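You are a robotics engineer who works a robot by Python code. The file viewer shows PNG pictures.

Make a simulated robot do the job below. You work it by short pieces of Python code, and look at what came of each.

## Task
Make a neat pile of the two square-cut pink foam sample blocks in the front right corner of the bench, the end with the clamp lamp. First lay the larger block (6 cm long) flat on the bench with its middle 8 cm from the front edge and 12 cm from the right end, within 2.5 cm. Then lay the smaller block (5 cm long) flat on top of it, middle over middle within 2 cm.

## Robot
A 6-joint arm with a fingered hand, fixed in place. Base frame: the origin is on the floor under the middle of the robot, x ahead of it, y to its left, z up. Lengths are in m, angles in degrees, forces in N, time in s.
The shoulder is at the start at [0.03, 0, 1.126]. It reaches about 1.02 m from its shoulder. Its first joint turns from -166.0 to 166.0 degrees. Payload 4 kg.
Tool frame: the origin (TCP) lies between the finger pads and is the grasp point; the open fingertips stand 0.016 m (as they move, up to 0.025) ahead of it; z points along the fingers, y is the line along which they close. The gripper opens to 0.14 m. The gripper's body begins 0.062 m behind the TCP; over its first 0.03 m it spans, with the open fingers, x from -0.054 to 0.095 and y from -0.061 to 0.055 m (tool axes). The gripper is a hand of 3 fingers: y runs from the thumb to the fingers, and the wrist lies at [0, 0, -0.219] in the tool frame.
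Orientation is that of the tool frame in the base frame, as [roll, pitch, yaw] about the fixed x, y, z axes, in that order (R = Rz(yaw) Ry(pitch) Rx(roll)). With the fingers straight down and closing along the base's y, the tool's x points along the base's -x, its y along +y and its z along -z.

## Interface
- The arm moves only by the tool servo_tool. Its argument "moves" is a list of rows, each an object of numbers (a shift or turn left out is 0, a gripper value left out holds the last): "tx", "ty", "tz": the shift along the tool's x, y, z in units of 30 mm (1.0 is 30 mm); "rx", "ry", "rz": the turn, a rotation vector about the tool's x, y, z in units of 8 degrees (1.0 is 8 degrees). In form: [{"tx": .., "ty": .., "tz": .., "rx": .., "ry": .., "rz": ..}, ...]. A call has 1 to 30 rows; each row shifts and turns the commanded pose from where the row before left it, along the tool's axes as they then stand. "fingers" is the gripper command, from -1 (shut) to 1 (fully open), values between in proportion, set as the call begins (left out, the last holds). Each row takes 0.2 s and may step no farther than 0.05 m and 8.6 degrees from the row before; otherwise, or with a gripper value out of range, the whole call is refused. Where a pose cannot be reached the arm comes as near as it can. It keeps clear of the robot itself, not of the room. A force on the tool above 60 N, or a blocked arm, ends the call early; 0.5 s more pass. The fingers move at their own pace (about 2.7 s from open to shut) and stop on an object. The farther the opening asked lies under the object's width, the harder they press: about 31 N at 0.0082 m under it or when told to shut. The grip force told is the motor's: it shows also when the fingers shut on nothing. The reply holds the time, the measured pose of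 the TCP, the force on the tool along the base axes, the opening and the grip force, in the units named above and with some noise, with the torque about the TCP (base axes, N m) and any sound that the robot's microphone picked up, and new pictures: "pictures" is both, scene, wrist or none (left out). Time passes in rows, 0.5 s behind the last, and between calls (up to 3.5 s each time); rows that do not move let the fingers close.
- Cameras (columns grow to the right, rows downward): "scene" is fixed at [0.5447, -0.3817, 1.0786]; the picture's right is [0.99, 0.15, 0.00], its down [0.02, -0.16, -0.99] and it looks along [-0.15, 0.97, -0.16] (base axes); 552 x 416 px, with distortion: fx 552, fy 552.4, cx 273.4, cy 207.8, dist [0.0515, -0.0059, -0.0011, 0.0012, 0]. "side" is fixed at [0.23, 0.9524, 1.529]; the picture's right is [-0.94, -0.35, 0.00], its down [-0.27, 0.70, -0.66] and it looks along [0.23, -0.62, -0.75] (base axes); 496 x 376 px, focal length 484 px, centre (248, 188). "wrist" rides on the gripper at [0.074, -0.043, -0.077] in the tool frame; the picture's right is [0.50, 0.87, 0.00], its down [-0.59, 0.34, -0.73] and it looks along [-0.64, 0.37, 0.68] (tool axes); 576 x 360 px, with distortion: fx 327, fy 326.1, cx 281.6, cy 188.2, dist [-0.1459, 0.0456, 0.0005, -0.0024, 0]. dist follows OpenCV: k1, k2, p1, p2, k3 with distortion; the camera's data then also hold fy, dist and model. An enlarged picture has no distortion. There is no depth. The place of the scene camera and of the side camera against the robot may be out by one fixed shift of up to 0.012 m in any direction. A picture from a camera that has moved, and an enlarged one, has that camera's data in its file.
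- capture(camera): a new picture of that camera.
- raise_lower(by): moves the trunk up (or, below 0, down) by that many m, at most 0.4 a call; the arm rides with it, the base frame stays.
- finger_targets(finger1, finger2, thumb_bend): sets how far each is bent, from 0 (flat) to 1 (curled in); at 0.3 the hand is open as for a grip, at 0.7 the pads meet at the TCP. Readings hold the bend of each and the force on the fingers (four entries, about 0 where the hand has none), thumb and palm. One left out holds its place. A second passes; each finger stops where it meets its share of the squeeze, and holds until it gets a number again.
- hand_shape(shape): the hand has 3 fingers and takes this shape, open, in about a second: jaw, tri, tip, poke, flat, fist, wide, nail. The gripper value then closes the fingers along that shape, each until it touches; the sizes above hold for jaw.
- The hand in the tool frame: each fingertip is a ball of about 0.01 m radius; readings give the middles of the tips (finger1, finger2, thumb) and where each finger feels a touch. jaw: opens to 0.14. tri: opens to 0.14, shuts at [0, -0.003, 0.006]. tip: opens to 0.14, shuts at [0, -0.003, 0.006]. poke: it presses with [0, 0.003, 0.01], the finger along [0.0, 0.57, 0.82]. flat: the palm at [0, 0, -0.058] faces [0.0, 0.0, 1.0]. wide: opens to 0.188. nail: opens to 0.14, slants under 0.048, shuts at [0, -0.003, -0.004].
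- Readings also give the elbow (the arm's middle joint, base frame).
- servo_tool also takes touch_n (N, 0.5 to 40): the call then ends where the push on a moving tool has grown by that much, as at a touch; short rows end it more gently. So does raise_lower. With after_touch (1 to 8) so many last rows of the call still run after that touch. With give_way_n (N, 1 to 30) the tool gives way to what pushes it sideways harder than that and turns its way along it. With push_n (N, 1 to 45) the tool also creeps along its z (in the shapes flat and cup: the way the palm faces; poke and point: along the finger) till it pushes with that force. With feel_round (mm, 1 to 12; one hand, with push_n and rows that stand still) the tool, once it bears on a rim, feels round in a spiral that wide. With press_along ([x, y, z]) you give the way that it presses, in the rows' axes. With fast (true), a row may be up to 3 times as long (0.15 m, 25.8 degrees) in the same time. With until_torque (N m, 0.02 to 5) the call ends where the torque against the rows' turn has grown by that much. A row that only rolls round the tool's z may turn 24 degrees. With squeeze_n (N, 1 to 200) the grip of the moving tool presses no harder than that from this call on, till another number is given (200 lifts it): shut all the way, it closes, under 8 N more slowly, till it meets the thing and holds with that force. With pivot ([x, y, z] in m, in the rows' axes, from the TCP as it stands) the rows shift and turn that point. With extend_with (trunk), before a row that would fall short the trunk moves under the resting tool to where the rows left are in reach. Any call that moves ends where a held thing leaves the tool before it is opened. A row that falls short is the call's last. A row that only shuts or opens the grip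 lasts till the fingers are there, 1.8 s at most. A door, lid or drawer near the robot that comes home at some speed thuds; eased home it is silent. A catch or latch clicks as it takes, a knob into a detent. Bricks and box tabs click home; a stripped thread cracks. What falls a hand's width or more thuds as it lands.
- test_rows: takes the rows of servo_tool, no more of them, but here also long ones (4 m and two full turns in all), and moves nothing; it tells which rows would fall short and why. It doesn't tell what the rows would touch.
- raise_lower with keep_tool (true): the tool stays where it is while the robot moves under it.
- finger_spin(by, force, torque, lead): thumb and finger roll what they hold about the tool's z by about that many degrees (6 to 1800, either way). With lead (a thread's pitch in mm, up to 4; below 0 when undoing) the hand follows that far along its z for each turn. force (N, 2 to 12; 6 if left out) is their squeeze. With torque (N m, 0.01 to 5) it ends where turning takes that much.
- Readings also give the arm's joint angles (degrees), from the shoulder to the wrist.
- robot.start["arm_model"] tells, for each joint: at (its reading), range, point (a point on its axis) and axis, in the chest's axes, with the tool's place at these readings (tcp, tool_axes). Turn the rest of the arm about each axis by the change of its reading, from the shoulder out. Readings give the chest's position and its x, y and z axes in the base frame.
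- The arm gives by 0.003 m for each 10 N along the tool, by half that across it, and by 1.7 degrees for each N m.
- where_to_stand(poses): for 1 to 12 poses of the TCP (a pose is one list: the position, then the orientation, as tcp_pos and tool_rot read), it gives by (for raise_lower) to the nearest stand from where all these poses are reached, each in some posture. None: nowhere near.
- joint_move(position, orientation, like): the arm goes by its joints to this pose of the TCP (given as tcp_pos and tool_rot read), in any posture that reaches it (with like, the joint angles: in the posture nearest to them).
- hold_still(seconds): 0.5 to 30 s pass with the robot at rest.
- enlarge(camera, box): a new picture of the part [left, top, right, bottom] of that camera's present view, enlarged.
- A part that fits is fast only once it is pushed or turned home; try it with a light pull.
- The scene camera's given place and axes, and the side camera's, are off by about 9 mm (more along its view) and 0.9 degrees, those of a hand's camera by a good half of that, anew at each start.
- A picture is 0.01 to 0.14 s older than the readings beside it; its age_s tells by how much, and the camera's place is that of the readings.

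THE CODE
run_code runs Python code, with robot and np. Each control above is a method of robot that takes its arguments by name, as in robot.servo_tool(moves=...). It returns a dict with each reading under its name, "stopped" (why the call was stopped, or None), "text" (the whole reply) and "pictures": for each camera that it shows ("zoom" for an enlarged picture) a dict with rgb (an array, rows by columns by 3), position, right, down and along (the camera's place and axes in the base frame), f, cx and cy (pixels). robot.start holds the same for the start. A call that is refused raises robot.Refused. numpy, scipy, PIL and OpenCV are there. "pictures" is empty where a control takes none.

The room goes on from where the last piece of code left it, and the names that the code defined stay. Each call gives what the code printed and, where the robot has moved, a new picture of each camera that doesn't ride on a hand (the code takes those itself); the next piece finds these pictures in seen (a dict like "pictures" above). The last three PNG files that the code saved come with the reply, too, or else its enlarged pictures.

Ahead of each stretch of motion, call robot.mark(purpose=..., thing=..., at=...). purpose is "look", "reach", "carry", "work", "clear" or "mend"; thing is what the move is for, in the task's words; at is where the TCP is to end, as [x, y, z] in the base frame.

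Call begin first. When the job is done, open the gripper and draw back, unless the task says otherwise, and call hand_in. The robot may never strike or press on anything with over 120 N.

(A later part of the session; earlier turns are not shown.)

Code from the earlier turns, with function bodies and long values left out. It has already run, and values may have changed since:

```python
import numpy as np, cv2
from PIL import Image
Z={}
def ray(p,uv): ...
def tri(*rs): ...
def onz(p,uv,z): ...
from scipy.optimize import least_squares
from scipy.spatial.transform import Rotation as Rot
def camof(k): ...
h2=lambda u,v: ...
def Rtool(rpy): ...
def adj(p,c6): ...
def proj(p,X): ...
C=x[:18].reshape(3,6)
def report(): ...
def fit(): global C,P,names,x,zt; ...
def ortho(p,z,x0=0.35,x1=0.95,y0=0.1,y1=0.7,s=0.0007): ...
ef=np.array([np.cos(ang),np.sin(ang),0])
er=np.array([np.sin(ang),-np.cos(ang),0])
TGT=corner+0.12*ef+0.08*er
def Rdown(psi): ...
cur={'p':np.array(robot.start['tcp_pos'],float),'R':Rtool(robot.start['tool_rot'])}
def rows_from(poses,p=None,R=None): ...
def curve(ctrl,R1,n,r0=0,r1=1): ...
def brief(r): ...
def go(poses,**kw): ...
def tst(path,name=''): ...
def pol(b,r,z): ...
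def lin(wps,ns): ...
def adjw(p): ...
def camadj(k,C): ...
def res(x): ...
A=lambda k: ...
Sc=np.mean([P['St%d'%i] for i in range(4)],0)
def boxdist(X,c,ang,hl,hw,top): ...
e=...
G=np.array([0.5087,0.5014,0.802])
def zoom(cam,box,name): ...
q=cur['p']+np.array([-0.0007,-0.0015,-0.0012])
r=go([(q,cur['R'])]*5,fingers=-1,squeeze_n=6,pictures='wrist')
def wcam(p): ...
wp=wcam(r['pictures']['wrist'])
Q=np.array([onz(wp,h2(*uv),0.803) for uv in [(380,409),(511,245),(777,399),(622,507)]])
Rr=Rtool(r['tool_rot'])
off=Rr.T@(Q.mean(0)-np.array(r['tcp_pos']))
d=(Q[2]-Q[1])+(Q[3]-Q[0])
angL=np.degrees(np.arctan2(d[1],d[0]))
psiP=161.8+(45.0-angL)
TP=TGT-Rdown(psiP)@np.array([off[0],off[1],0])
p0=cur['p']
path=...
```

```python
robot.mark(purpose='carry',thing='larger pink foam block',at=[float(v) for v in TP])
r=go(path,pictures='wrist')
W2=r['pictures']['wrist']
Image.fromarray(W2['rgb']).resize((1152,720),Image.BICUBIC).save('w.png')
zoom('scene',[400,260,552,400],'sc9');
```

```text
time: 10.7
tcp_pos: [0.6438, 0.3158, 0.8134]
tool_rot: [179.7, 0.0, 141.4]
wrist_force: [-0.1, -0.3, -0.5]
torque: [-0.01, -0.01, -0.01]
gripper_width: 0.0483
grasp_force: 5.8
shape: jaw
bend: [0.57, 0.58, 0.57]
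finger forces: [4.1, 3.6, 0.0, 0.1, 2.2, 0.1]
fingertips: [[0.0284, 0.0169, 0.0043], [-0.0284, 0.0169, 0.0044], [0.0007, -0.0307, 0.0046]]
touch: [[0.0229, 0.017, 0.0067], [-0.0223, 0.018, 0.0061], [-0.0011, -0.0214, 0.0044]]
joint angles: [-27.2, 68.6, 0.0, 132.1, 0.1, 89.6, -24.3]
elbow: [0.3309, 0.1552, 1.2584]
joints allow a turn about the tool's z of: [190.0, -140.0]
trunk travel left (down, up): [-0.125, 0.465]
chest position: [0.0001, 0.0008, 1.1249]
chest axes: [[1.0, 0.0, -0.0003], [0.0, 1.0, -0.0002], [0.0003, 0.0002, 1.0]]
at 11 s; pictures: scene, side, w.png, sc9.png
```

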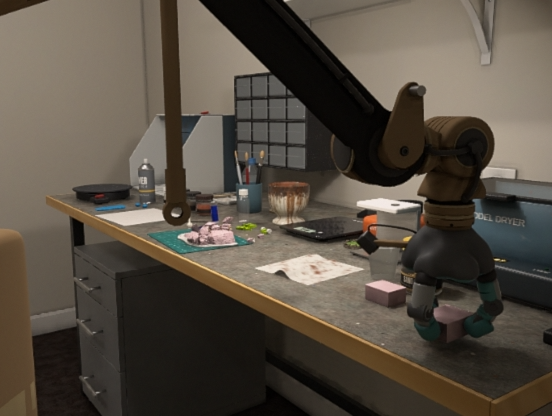

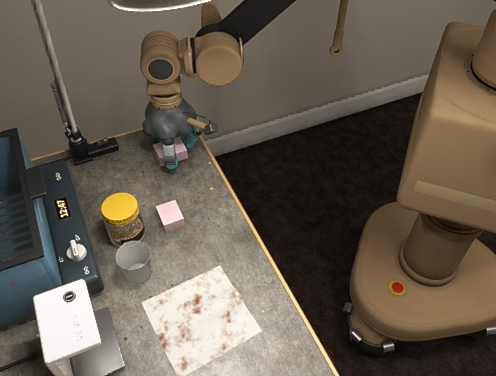

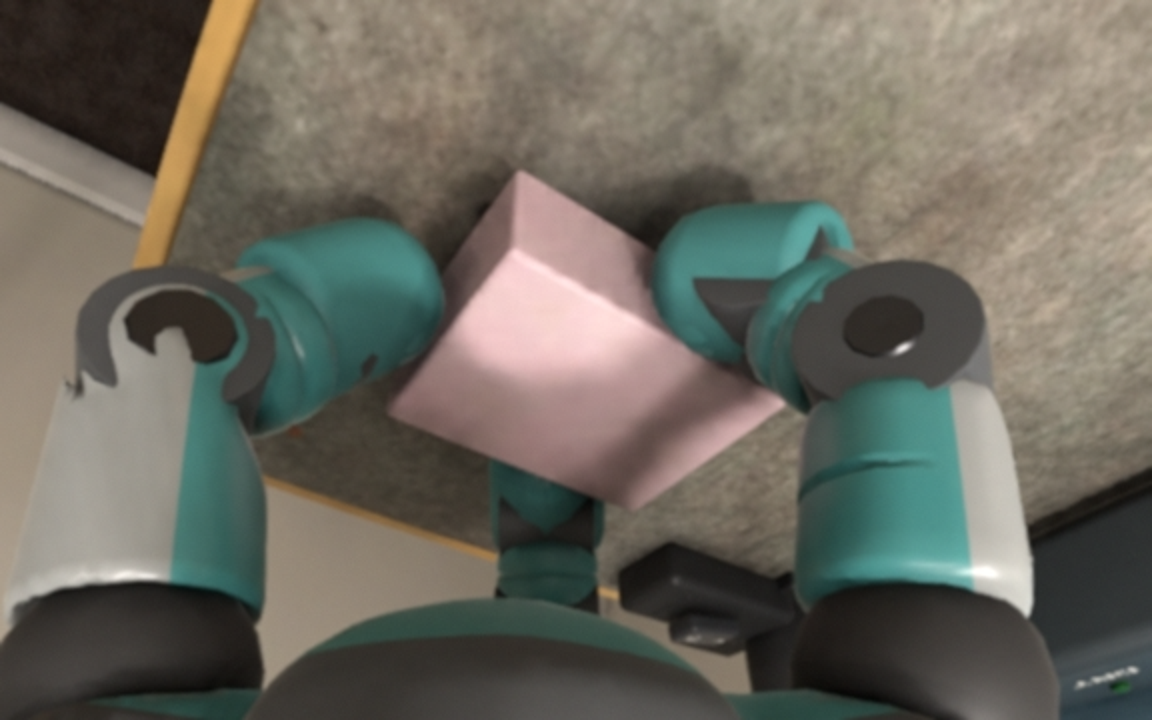

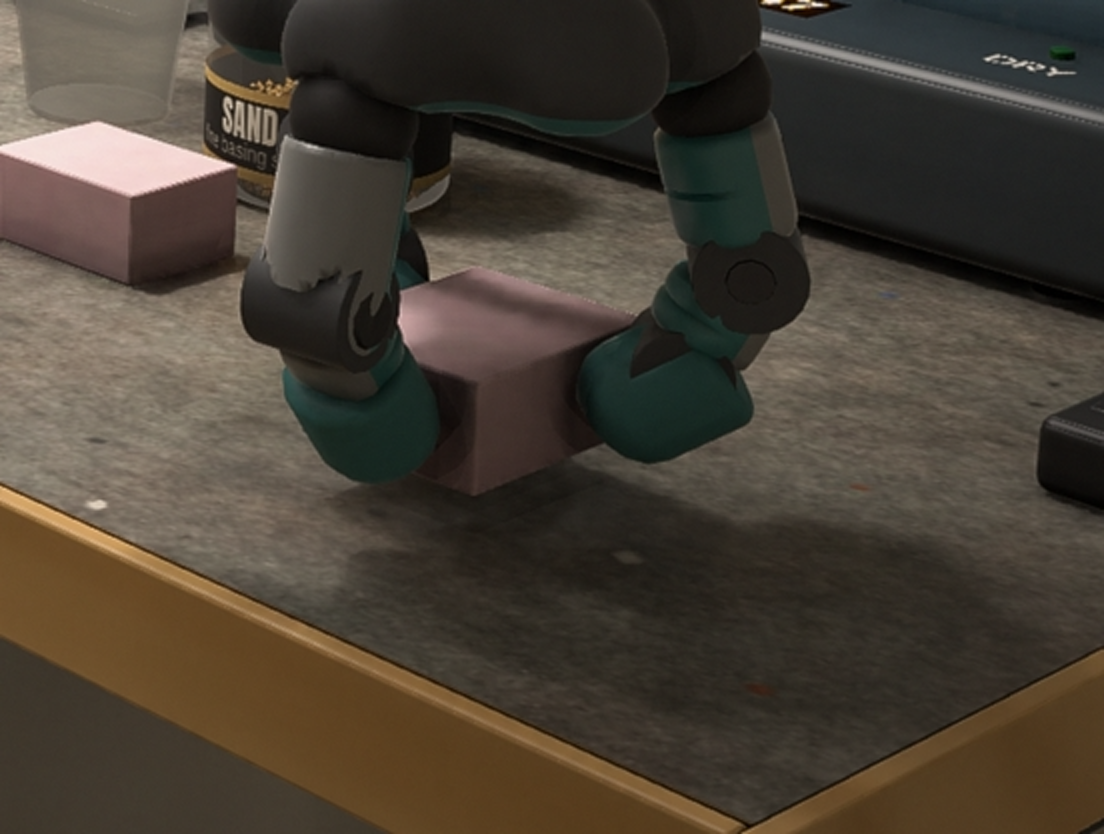

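```python
wp=wcam(W2)
ztop=r['tcp_pos'][2]+0.0004
Q=np.array([onz(wp,h2(*uv),ztop) for uv in [(388,411),(516,249),(785,404),(633,508)]]);cb=Q.mean(0);print(cb)
d=(Q[2]-Q[1])+(Q[3]-Q[0]);print('angle',np.degrees(np.arctan2(d[1],d[0])))
corner=onz(A('si5'),(198,93),zt);print('corner',corner)
print('front/right',(cb-corner)@er,(cb-corner)@ef)
for uv in[(258,0),(165,262)]:print('front inner edge to block',(cb-onz(wp,h2(*uv),zt))@er)
for uv in[(268,476),(495,553)]:print('right inner edge to block',(cb-onz(wp,h2(*uv),zt))@ef)
TGT=corner+0.119*ef+0.079*er
dxy=(TGT-cb)*[1,1,0];print(dxy)
cur['p'],cur['R']=np.array(r['tcp_pos']),Rtool(r['tool_rot'])
p0=cur['p'].copy()
path=[(p0+dxy*min(1,k/2)+[0,0,-dz],cur['R']) for k,dz in enumerate([0.004,0.007,0.009,0.011,0.0125,0.014,0.0155],1)]
r=go(path,touch_n=1.5,pictures='wrist')
zoom('scene',[400,260,552,400],'sc9');
```

```text
[0.6493 0.3201 0.8138]
angle 45.763948955598224
corner [0.6758 0.1747 0.7791]
front/right 0.0844472728327047 0.12129354164316719
front inner edge to block 0.08023821897914707
front inner edge to block 0.08018332247789442
right inner edge to block 0.11716322447621151
right inner edge to block 0.11657294931889102
[-0.0022 -0.0055 -0.    ]
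time: 12.8
tcp_pos: [0.6419, 0.3119, 0.8005]
tool_rot: [-180.0, -0.3, 141.5]
wrist_force: [-0.8, 0.5, 0.6]
torque: [0.02, -0.02, 0.0]
gripper_width: 0.0481
grasp_force: 5.6
shape: jaw
bend: [0.57, 0.57, 0.57]
finger forces: [3.7, 3.4, 0.1, 0.0, 2.0, 0.0]
fingertips: [[0.0284, 0.0169, 0.0043], [-0.0288, 0.0176, 0.0053], [0.0007, -0.0307, 0.0046]]
touch: [[0.0237, 0.0163, 0.0079], [-0.0215, 0.017, 0.0054], [-0.0013, -0.0222, 0.0037]]
joint angles: [-26.9, 69.9, 0.0, 133.3, 0.3, 90.1, -24.6]
elbow: [0.3345, 0.1537, 1.2523]
joints allow a turn about the tool's z of: [190.0, -140.0]
trunk travel left (down, up): [-0.125, 0.465]
chest position: [0.0001, 0.0007, 1.1249]
chest axes: [[1.0, 0.0, -0.0003], [0.0, 1.0, -0.0002], [0.0003, 0.0002, 1.0]]
stopped in row 7: the force on the tool changed by as much as was asked; the commanded pose now lies on the row's line, as far along as the tool got
at 13 s; pictures: scene, side, sc9.png
```

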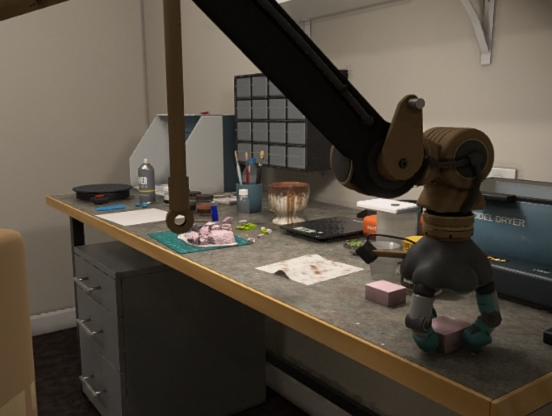

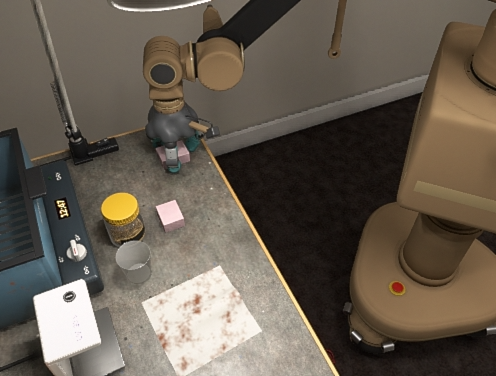

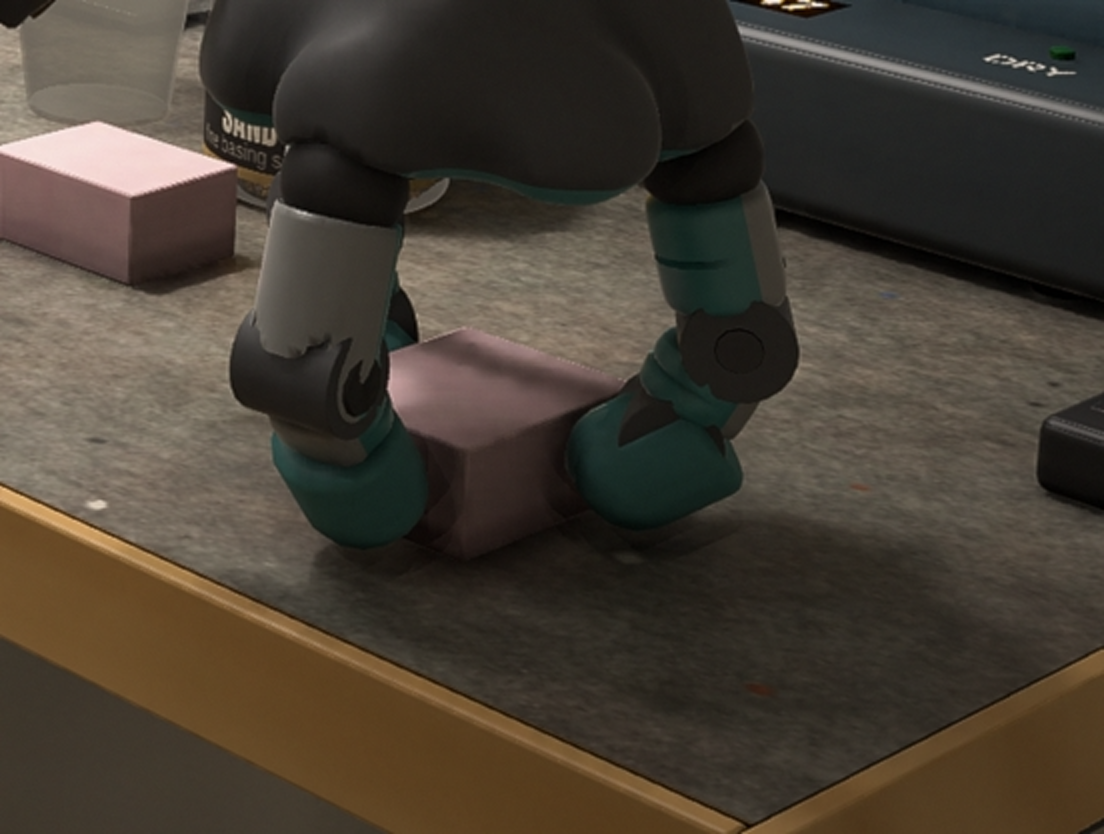

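```python
p0=cur['p'].copy()
robot.mark(purpose='clear',thing='larger pink foam block',at=[float(p0[0]),float(p0[1]),0.84])
r=go([(p0,cur['R'])]*3,fingers=0.12)
cur['p'],cur['R']=np.array(r['tcp_pos']),Rtool(r['tool_rot'])
ev=np.array([np.cos(np.radians(45.5)),np.sin(np.radians(45.5)),0])
GS=Sc-0.012*ev;GS[2]=0.801
assert r['gripper_width']>0.07
path=curve([p0+[0,0,0.06],p0+[0,0.0,0.09],[GS[0]+0.012,GS[1]-0.03,0.89],[GS[0],GS[1],0.852]],Rdown(135.5),12,0.3,0.9)
print(np.array([q for q,_ in path]));t=tst(path)
if 'every row' in t['text']:
    robot.mark(purpose='reach',thing='smaller pink foam block',at=[float(v) for v in GS])
    r=go(path,pictures='wrist')
    W3=r['pictures']['wrist']
    zoom('wrist',[160,10,380,240],'w5')
    zoom('scene',[340,200,500,365],'sc9');zoom('side',[95,120,225,250],'si9');
```

```text
time: 14.7
tcp_pos: [0.6419, 0.3119, 0.8005]
tool_rot: [-180.0, -0.3, 141.5]
wrist_force: [0.7, 0.0, -0.6]
mean force: [-0.15, -0.03, -0.03]
torque: [-0.02, 0.01, 0.0]
gripper_width: 0.0779
grasp_force: 0.1
shape: jaw
bend: [0.48, 0.48, 0.48]
finger forces: [0.0, 0.0, 0.0, 0.1, 0.1, 0.0]
fingertips: [[0.0426, 0.0251, 0.0048], [-0.0432, 0.0251, 0.005], [0.0001, -0.0491, 0.0053]]
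joint angles: [-26.9, 69.9, 0.0, 133.3, 0.3, 90.1, -24.6]
elbow: [0.3345, 0.1537, 1.2523]
joints allow a turn about the tool's z of: [190.0, -140.0]
trunk travel left (down, up): [-0.125, 0.465]
chest position: [0.0002, 0.0007, 1.1249]
chest axes: [[1.0, 0.0, -0.0003], [0.0, 1.0, -0.0002], [0.0003, 0.0002, 1.0]]
[[0.6419 0.3119 0.8085]
 [0.6417 0.3123 0.8224]
 [0.6403 0.315  0.8407]
 [0.6352 0.3248 0.8596]
 [0.6257 0.3431 0.8722]
 [0.6142 0.3653 0.8777]
 [0.6026 0.3881 0.8786]
 [0.5917 0.4098 0.8762]
 [0.5821 0.4291 0.8714]
 [0.5746 0.4447 0.8647]
 [0.5697 0.4554 0.8575]
 [0.5675 0.4608 0.852 ]]
 every row is in reach
time: 17.7
tcp_pos: [0.5664, 0.4597, 0.8525]
tool_rot: [179.8, 0.0, 135.5]
wrist_force: [0.7, 1.1, 0.4]
torque: [0.0, -0.01, -0.02]
gripper_width: 0.0779
grasp_force: 0.0
shape: jaw
bend: [0.48, 0.48, 0.48]
finger forces: [0.1, 0.0, 0.0, 0.1, 0.0, 0.0]
fingertips: [[0.0426, 0.0251, 0.0048], [-0.0432, 0.0251, 0.005], [0.0001, -0.0491, 0.0053]]
joint angles: [-40.6, 66.7, 0.0, 126.3, 0.0, 89.8, -4.9]
elbow: [0.2851, 0.2171, 1.2701]
joints allow a turn about the tool's z of: [170.0, -160.0]
trunk travel left (down, up): [-0.125, 0.465]
chest position: [0.0001, 0.0008, 1.1249]
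chest axes: [[1.0, 0.0, -0.0003], [0.0, 1.0, -0.0003], [0.0003, 0.0003, 1.0]]
at 18 s; pictures: scene, side, w5.png, sc9.png, si9.png
```

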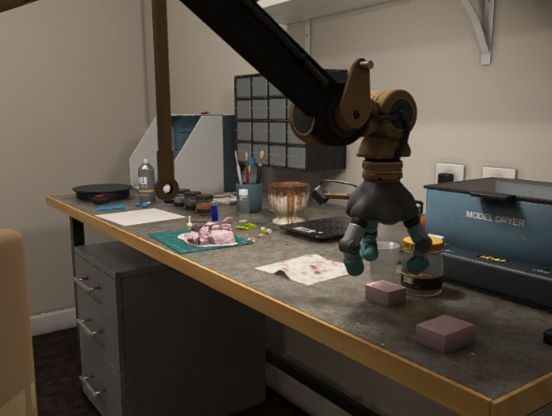

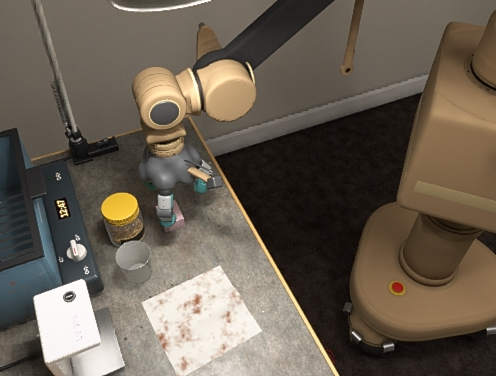

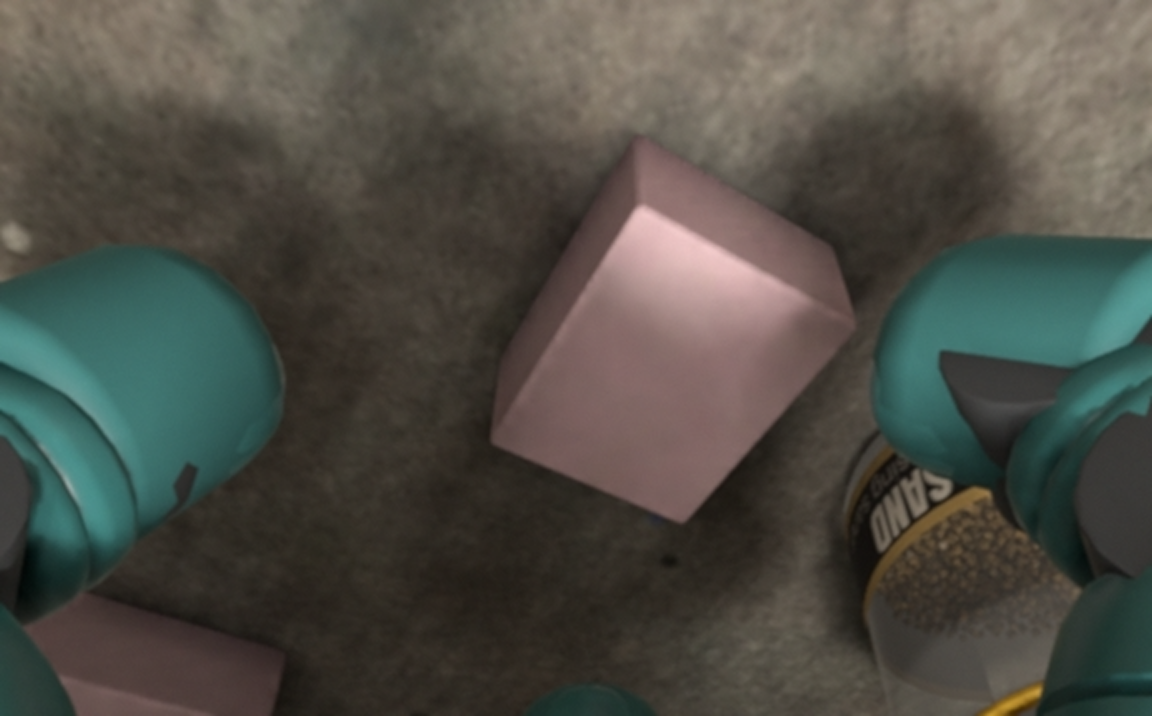

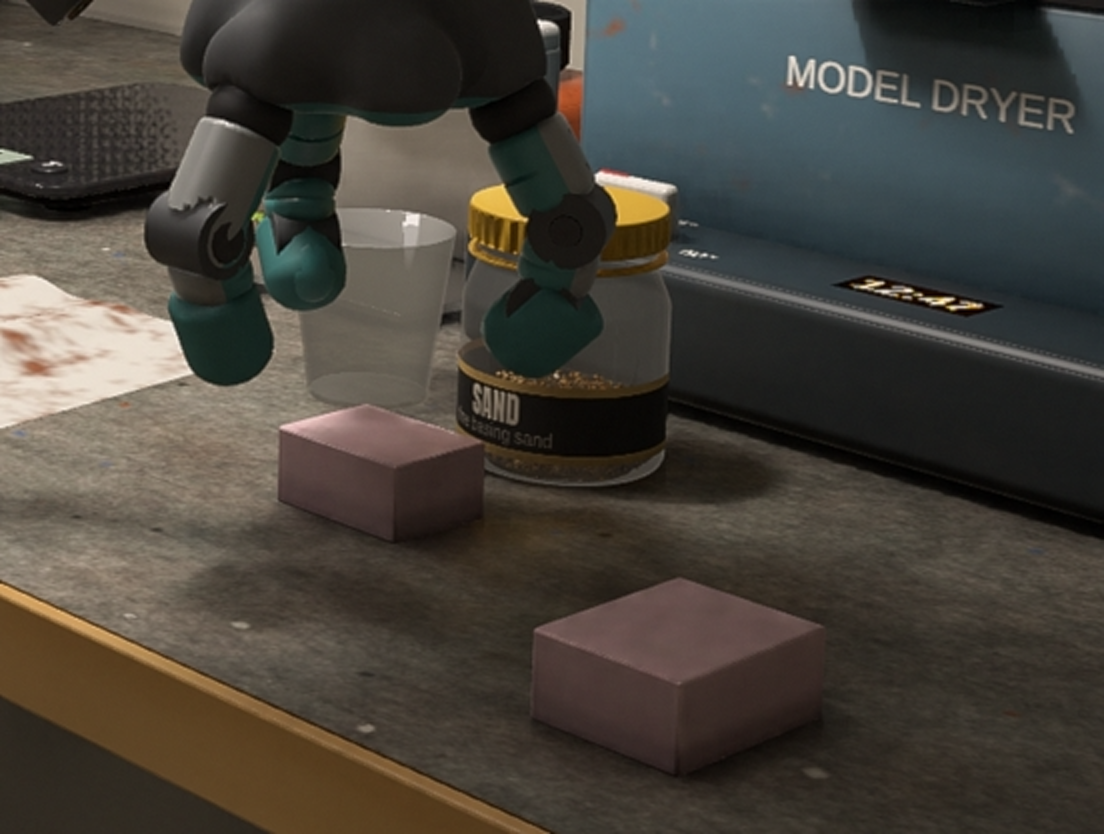

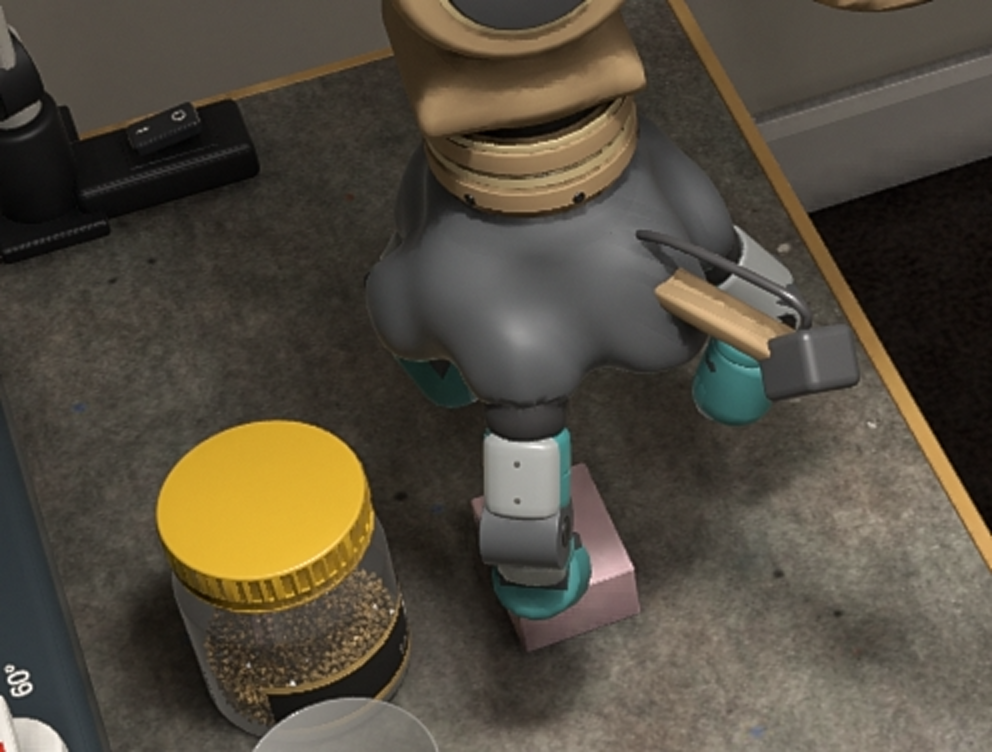

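```python
def quad(cam,uvs,z):
    Q=np.array([onz(cam,h2(*uv),z) for uv in uvs])
    print(Q.mean(0),[(float(round(np.linalg.norm(Q[i]-Q[i-1]),4)),float(round(np.degrees(np.arctan2(*(Q[i]-Q[i-1])[1::-1])),1))) for i in range(4)]);return Q
QS=quad(A('w5'),[(491,442),(642,205),(856,324),(683,523)],0.803)
print('small scene');quad(A('sc9'),[(395,465),(279,428),(367,405),(484,443)],0.803)
print('large scene');QL=quad(A('sc9'),[(679,684),(533,631),(680,577),(826,625)],0.803)
Lp=QL.mean(0);print('front/right',(Lp-corner)@er,(Lp-corner)@ef)
print('large corner in wrist',onz(A('w5'),h2(286,655),zt),onz(A('w5'),h2(87,594),zt),QL)
J,_=tri(ray(A('sc7'),h2(683,366)),ray(A('si7'),h2(386,153)));print(J)
S2=QS.mean(0);GS=S2-0.012*ev;GS[2]=0.801
print('GS',GS,'lobe to lid',np.linalg.norm((J-GS)[:2])-0.0327-0.055)
```

```text
[0.5752 0.4679 0.803 ] [(0.0387, -134.5), (0.0486, 135.2), (0.0379, 45.5), (0.0486, -43.9)]
small scene
[0.576  0.4703 0.803 ] [(0.0377, -137.1), (0.0467, 137.8), (0.0398, 46.0), (0.0487, -44.8)]
large scene
[0.6466 0.3203 0.803 ] [(0.0613, -132.9), (0.0434, 137.6), (0.0614, 47.3), (0.0436, -42.5)]
front/right 0.08264204652282257 0.12329005791415495
large corner in wrist [0.6506 0.3543 0.7791] [0.6173 0.3206 0.7791] [[0.6418 0.2831 0.803 ]
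 [0.6098 0.3124 0.803 ]
 [0.6513 0.3575 0.803 ]
 [0.6835 0.328  0.803 ]]
[0.6357 0.5291 0.8644]
GS [0.5668 0.4593 0.801 ] lobe to lid 0.010420022893062174
at 18 s; pictures: none, as the robot has not moved
```

```python
cur['p'],cur['R']=np.array(r['tcp_pos']),Rtool(r['tool_rot'])
GS=np.array([0.567,0.4598,0.8005])
path=curve([GS],Rdown(135.5),7)
r=go(path,pictures='wrist')
Image.fromarray(r['pictures']['wrist']['rgb']).resize((1152,720),Image.BICUBIC).save('w.png')
zoom('scene',[330,215,460,315],'sc9');zoom('side',[95,150,215,255],'si9');
```

```text
time: 19.6
tcp_pos: [0.5669, 0.4611, 0.8002]
tool_rot: [179.8, 0.0, 135.5]
wrist_force: [-0.2, 0.1, 0.5]
torque: [0.03, -0.02, -0.02]
gripper_width: 0.0779
grasp_force: 0.1
shape: jaw
bend: [0.48, 0.48, 0.48]
finger forces: [0.1, 0.0, 0.0, 0.1, 0.0, 0.1]
fingertips: [[0.0426, 0.0251, 0.0048], [-0.0432, 0.0251, 0.005], [0.0001, -0.0491, 0.0053]]
joint angles: [-40.6, 72.8, 0.0, 129.7, 0.0, 89.8, -4.9]
elbow: [0.2926, 0.2243, 1.233]
joints allow a turn about the tool's z of: [170.0, -160.0]
trunk travel left (down, up): [-0.125, 0.465]
chest position: [0.0001, 0.0008, 1.1249]
chest axes: [[1.0, 0.0, -0.0003], [0.0, 1.0, -0.0003], [0.0003, 0.0003, 1.0]]
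at 20 s; pictures: scene, side, w.png, sc9.png, si9.png
```

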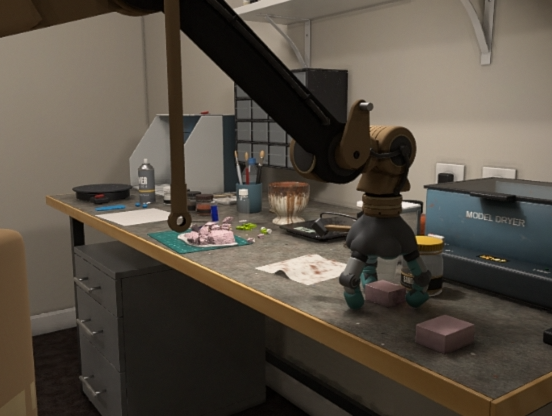

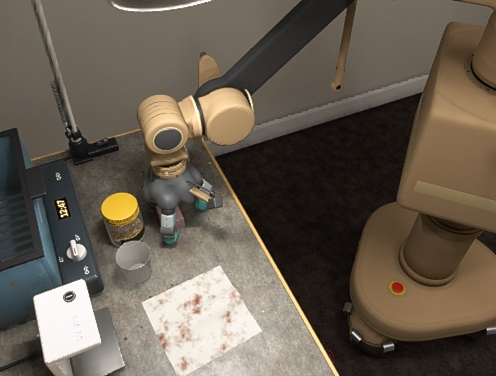

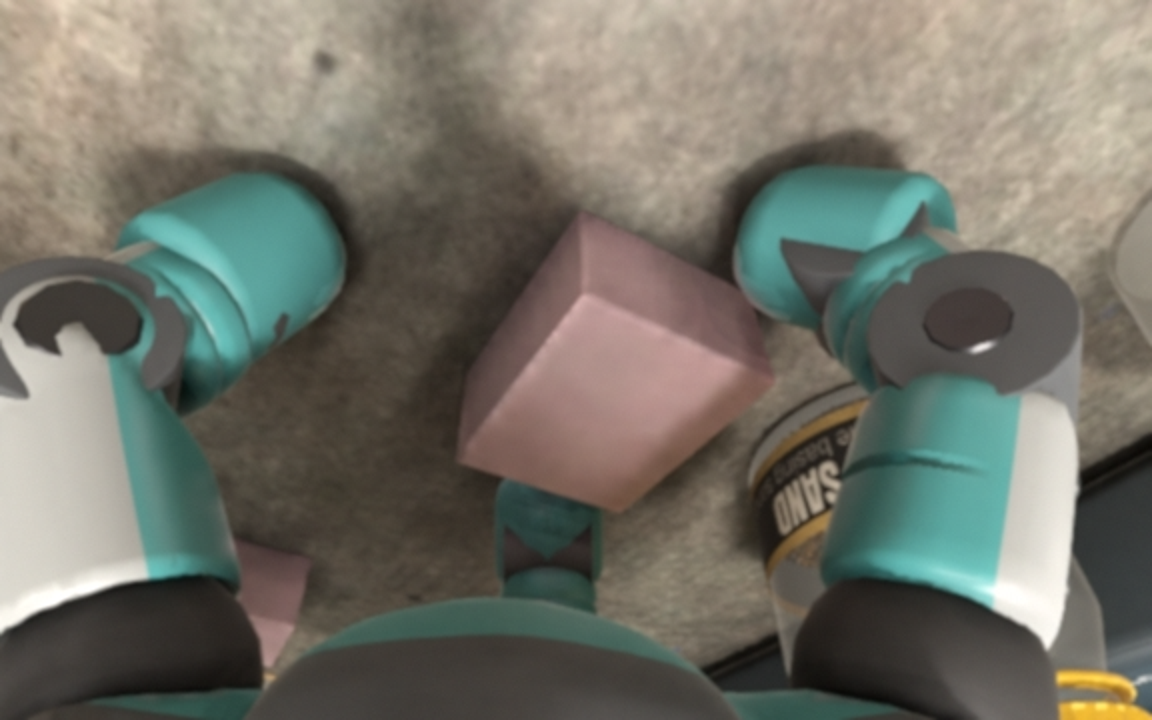

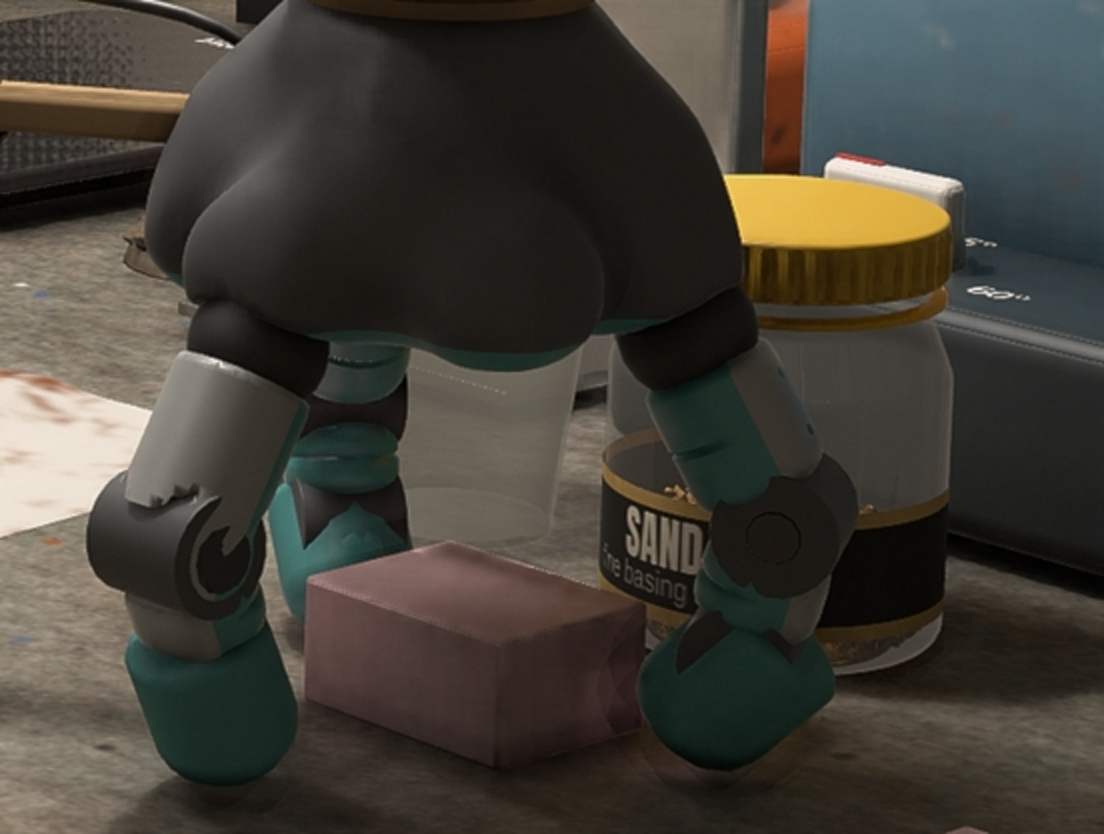

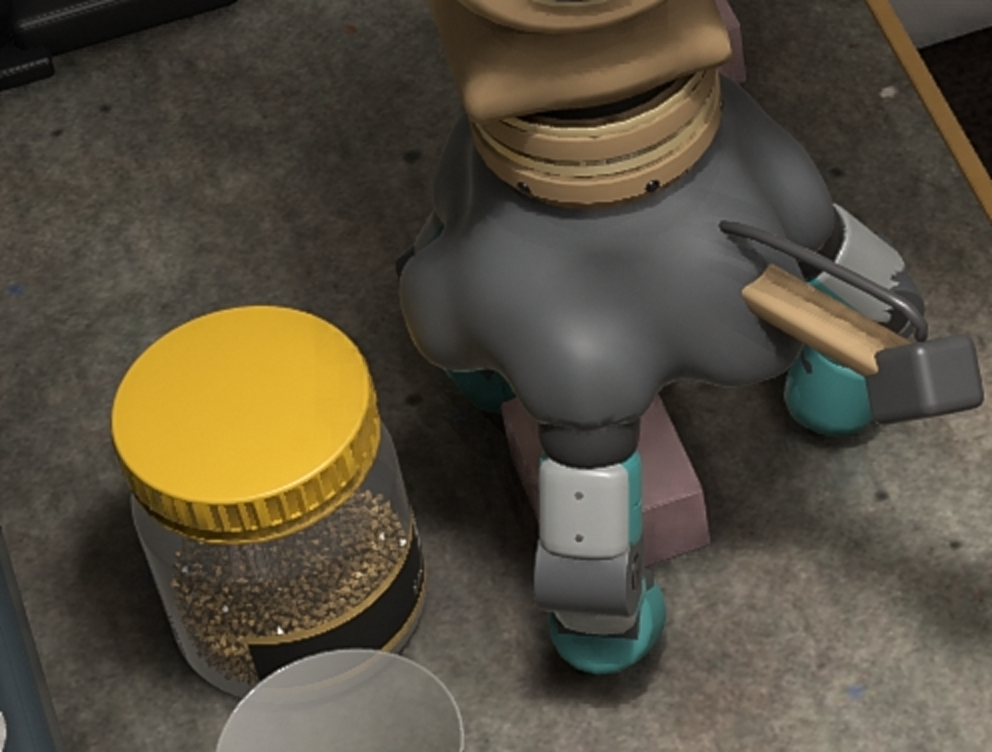

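```python
r=go([(cur['p'],cur['R'])]*5,fingers=-1,squeeze_n=6,pictures='wrist')
Image.fromarray(r['pictures']['wrist']['rgb']).resize((1152,720),Image.BICUBIC).save('w.png')
zoom('scene',[330,215,460,315],'sc9');
```

```text
time: 23.1
tcp_pos: [0.5671, 0.4612, 0.7997]
tool_rot: [179.8, 0.0, 135.5]
wrist_force: [-1.1, -0.4, 0.1]
mean force: [-0.03, 0.02, 0.13]
torque: [0.01, 0.0, -0.02]
gripper_width: 0.0303
grasp_force: 6.1
shape: jaw
bend: [0.54, 0.54, 0.69]
finger forces: [4.1, 4.2, 0.0, 0.0, 2.3, 0.0]
fingertips: [[0.033, 0.0193, 0.0052], [-0.0333, 0.0185, 0.005], [-0.0001, -0.0075, 0.0036]]
touch: [[0.0255, 0.02, 0.0057], [-0.0254, 0.0187, 0.0053], [0.0005, 0.0009, 0.0049]]
joint angles: [-40.6, 72.9, 0.0, 129.6, 0.0, 89.8, -5.0]
elbow: [0.2935, 0.2256, 1.2341]
joints allow a turn about the tool's z of: [170.0, -160.0]
trunk travel left (down, up): [-0.125, 0.465]
chest position: [0.0001, 0.0008, 1.1249]
chest axes: [[1.0, 0.0, -0.0003], [0.0, 1.0, -0.0003], [0.0003, 0.0003, 1.0]]
at 23 s; pictures: scene, side, w.png, sc9.png
```

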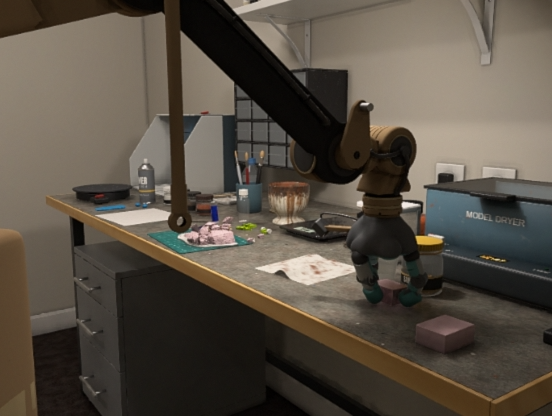

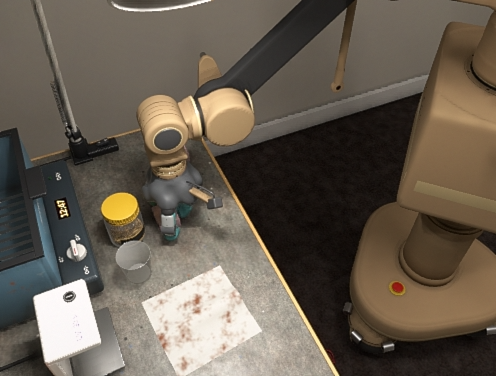

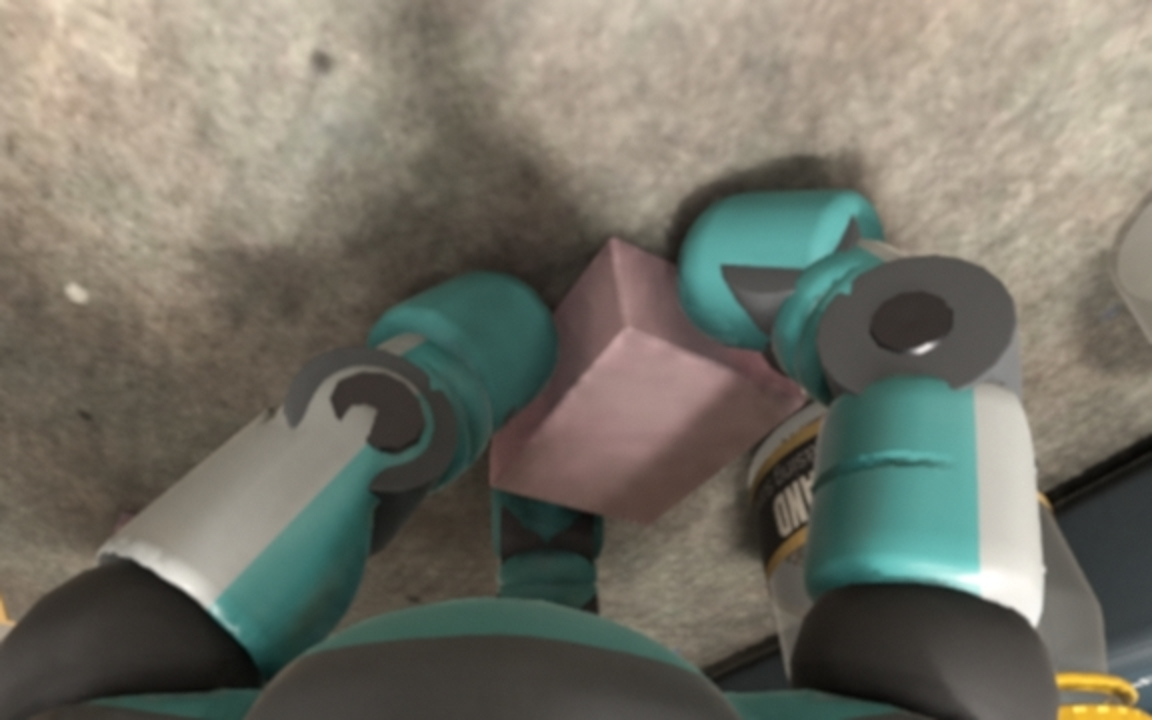

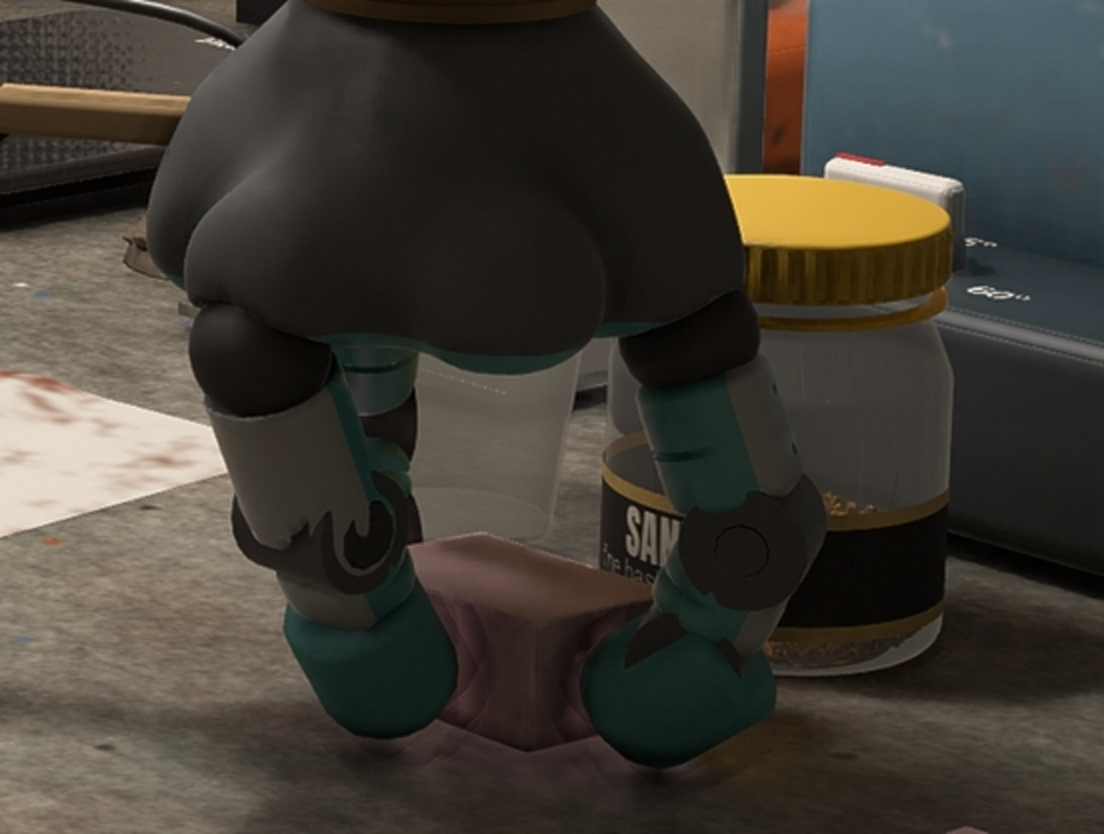

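```python
Z['w6']=r['pictures']['wrist']
def blockfit(ob,dims,c0,ang):
    hl,hw,hh=np.array(dims)/2
    # corner order as for the small block: 0 (-u,-v'), 1 (+u,-v'), 2 (+u,+v'), 3 (-u,+v'); v' = -local y
    L={'t0':[-hl,hw,hh],'t1':[hl,hw,hh],'t2':[hl,-hw,hh],'t3':[-hl,-hw,hh]}
    for i in range(4):L['b%d'%i]=[*L['t%d'%i][:2],-hh]
    def f(x):
        Rb=Rot.from_rotvec(x[3:6]).as_matrix()@Rot.from_euler('z',ang,degrees=True).as_matrix()
        out=[]
        for k,n,uv in ob:
            sh=x[6:9] if camof(k)!='wrist' else 0
            out+=list(proj(A(k),x[:3]+sh+Rb@np.array(L[n]))-h2(*uv))
        return np.r_[out,x[6:9]/0.0015]
    s=least_squares(f,np.r_[c0,np.zeros(6)],x_scale=0.01);x=s.x
    Rb=Rot.from_rotvec(x[3:6]).as_matrix()@Rot.from_euler('z',ang,degrees=True).as_matrix()
    print('centre',x[:3],'euler',Rot.from_matrix(Rb).as_euler('xyz',degrees=True),'shift',x[6:9],'res',np.round(s.fun,1))
    return x[:3],Rb
cS,RS=blockfit([('w6','t0',(490,484)),('w6','t1',(630,328)),('w6','t2',(807,399)),('w6','t3',(652,524)),('w6','b1',(614,238)),('sc9','t0',(530,620)),('sc9','b0',(528,751)),('sc9','t2',(483,533))],[0.049,0.039,0.024],[0.582,0.475,0.791],135.5)
Rr=Rtool(r['tool_rot']);offS=Rr.T@(cS-np.array(r['tcp_pos']));RSt=Rr.T@RS;print(offS)
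```

```text
centre [0.5817 0.4729 0.7919] euler [  2.686    0.8657 135.3574] shift [-0.      0.0003  0.0012] res [ 1.2  0.6  0.4 -0.4 -0.5  0.6 -1.4  0.8  0.1 -1.1  1.6  0.8 -0.8 -0.8
 -0.8  0.2 -0.   0.2  0.8]
[-0.0022  0.0186  0.0079]
at 23 s; pictures: none, as the robot has not moved
```

```python
Ltop=np.array([0.6465,0.3185,0.803])
RB=Rot.from_euler('z',226.3,degrees=True).as_matrix()
RP=RB@RSt.T
TS=Ltop+[0,0,0.012]-RP@offS;print(TS,Rot.from_matrix(RP).as_euler('xyz',degrees=True))
cur['p'],cur['R']=np.array(r['tcp_pos']),Rtool(r['tool_rot'])
p0=cur['p'].copy()
path=curve([p0+[-0.003,-0.003,0.06],p0+[-0.005,-0.03,0.11],[TS[0]-0.02,TS[1]+0.02,0.90],[TS[0],TS[1],0.88],TS+[0,0,0.012]],RP,20,0.22,0.92)
rw=rows_from(path);print(max(np.linalg.norm([q['rx'],q['ry'],q['rz']])*8 for q in rw))
for q,Q_ in path:
    psi=Rot.from_matrix(Q_).as_euler('xyz',degrees=True)[2]
    k2=q+Q_@np.array([-0.05,0.029,-0.025]);k1=q+Q_@np.array([0.05,0.029,-0.025])
    print(q,round(psi),[round(float(np.linalg.norm((k-J)[:2])-0.034-0.014),3) for k in(k1,k2)])
t=tst(path)
```

```text
[0.6588 0.304  0.822 ] [ 177.1116   -0.8581 -133.5169]
7.792330914944515
[0.5669 0.4609 0.8044] 136 [0.037, 0.036]
[0.5666 0.4601 0.8118] 136 [0.038, 0.036]
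[0.5663 0.4585 0.8215] 136 [0.038, 0.038]
[0.5665 0.4554 0.8329] 136 [0.038, 0.041]
[0.5678 0.45   0.8454] 138 [0.041, 0.044]
[0.5706 0.4418 0.8578] 143 [0.046, 0.047]
[0.5754 0.4307 0.8687] 149 [0.052, 0.052]
[0.5821 0.4174 0.8774] 156 [0.061, 0.059]
[0.5902 0.4027 0.8836] 163 [0.071, 0.067]
[0.5993 0.3875 0.8873] 170 [0.084, 0.075]
[0.609  0.3722 0.8888] 178 [0.099, 0.085]
[0.6189 0.3574 0.8883] -174 [0.116, 0.094]
[0.6286 0.3434 0.8857] -167 [0.133, 0.103]
[0.6377 0.3307 0.8811] -159 [0.149, 0.111]
[0.6458 0.3198 0.8743] -152 [0.165, 0.118]
[0.6522 0.3117 0.8655] -146 [0.178, 0.123]
[0.6563 0.3068 0.8555] -140 [0.188, 0.126]
[0.6581 0.3047 0.8461] -135 [0.194, 0.126]
[0.6587 0.304  0.8387] -134 [0.196, 0.126]
[0.6588 0.304  0.834 ] -134 [0.196, 0.126]
 every row is in reach
at 23 s; pictures: scene, side
```

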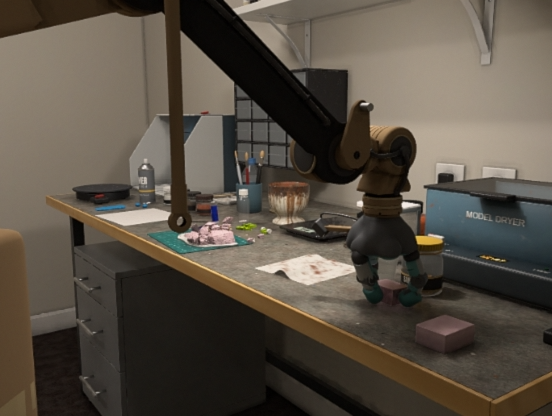

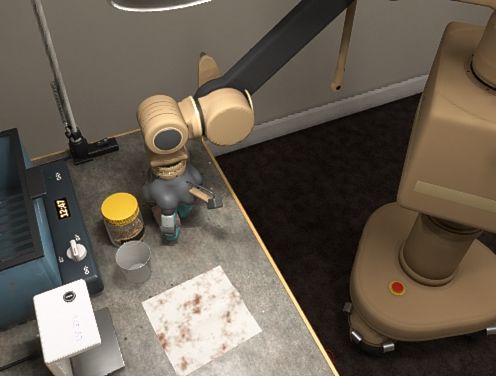

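```python
robot.mark(purpose='carry',thing='smaller pink foam block',at=[float(v) for v in TS])
r=go(path,pictures='wrist')
Z['w7']=r['pictures']['wrist']
Image.fromarray(Z['w7']['rgb']).resize((1152,720),Image.BICUBIC).save('w.png')
zoom('scene',[390,270,510,360],'sc9');zoom('side',[130,115,215,180],'si9');
```

```text
time: 27.6
tcp_pos: [0.6596, 0.3028, 0.8349]
tool_rot: [177.4, -1.1, -133.7]
wrist_force: [-0.4, -1.0, -0.2]
torque: [0.0, -0.02, -0.02]
gripper_width: 0.0307
grasp_force: 5.5
shape: jaw
bend: [0.54, 0.54, 0.69]
finger forces: [4.8, 4.8, 0.0, 0.0, 1.6, 0.0]
fingertips: [[0.033, 0.0193, 0.0052], [-0.0333, 0.0185, 0.005], [-0.0001, -0.0075, 0.0036]]
touch: [[0.0248, 0.0189, 0.0047], [-0.0251, 0.0197, 0.0054], [0.0001, 0.0011, 0.005]]
joint angles: [-25.1, 68.6, 0.0, 127.5, 2.1, 91.9, -111.2]
elbow: [0.3338, 0.1454, 1.2579]
joints allow a turn about the tool's z of: [280.0, -60.0]
trunk travel left (down, up): [-0.125, 0.465]
chest position: [0.0001, 0.0007, 1.1249]
chest axes: [[1.0, 0.0, -0.0003], [0.0, 1.0, -0.0002], [0.0003, 0.0002, 1.0]]
at 28 s; pictures: scene, side, w.png, sc9.png, si9.png
```

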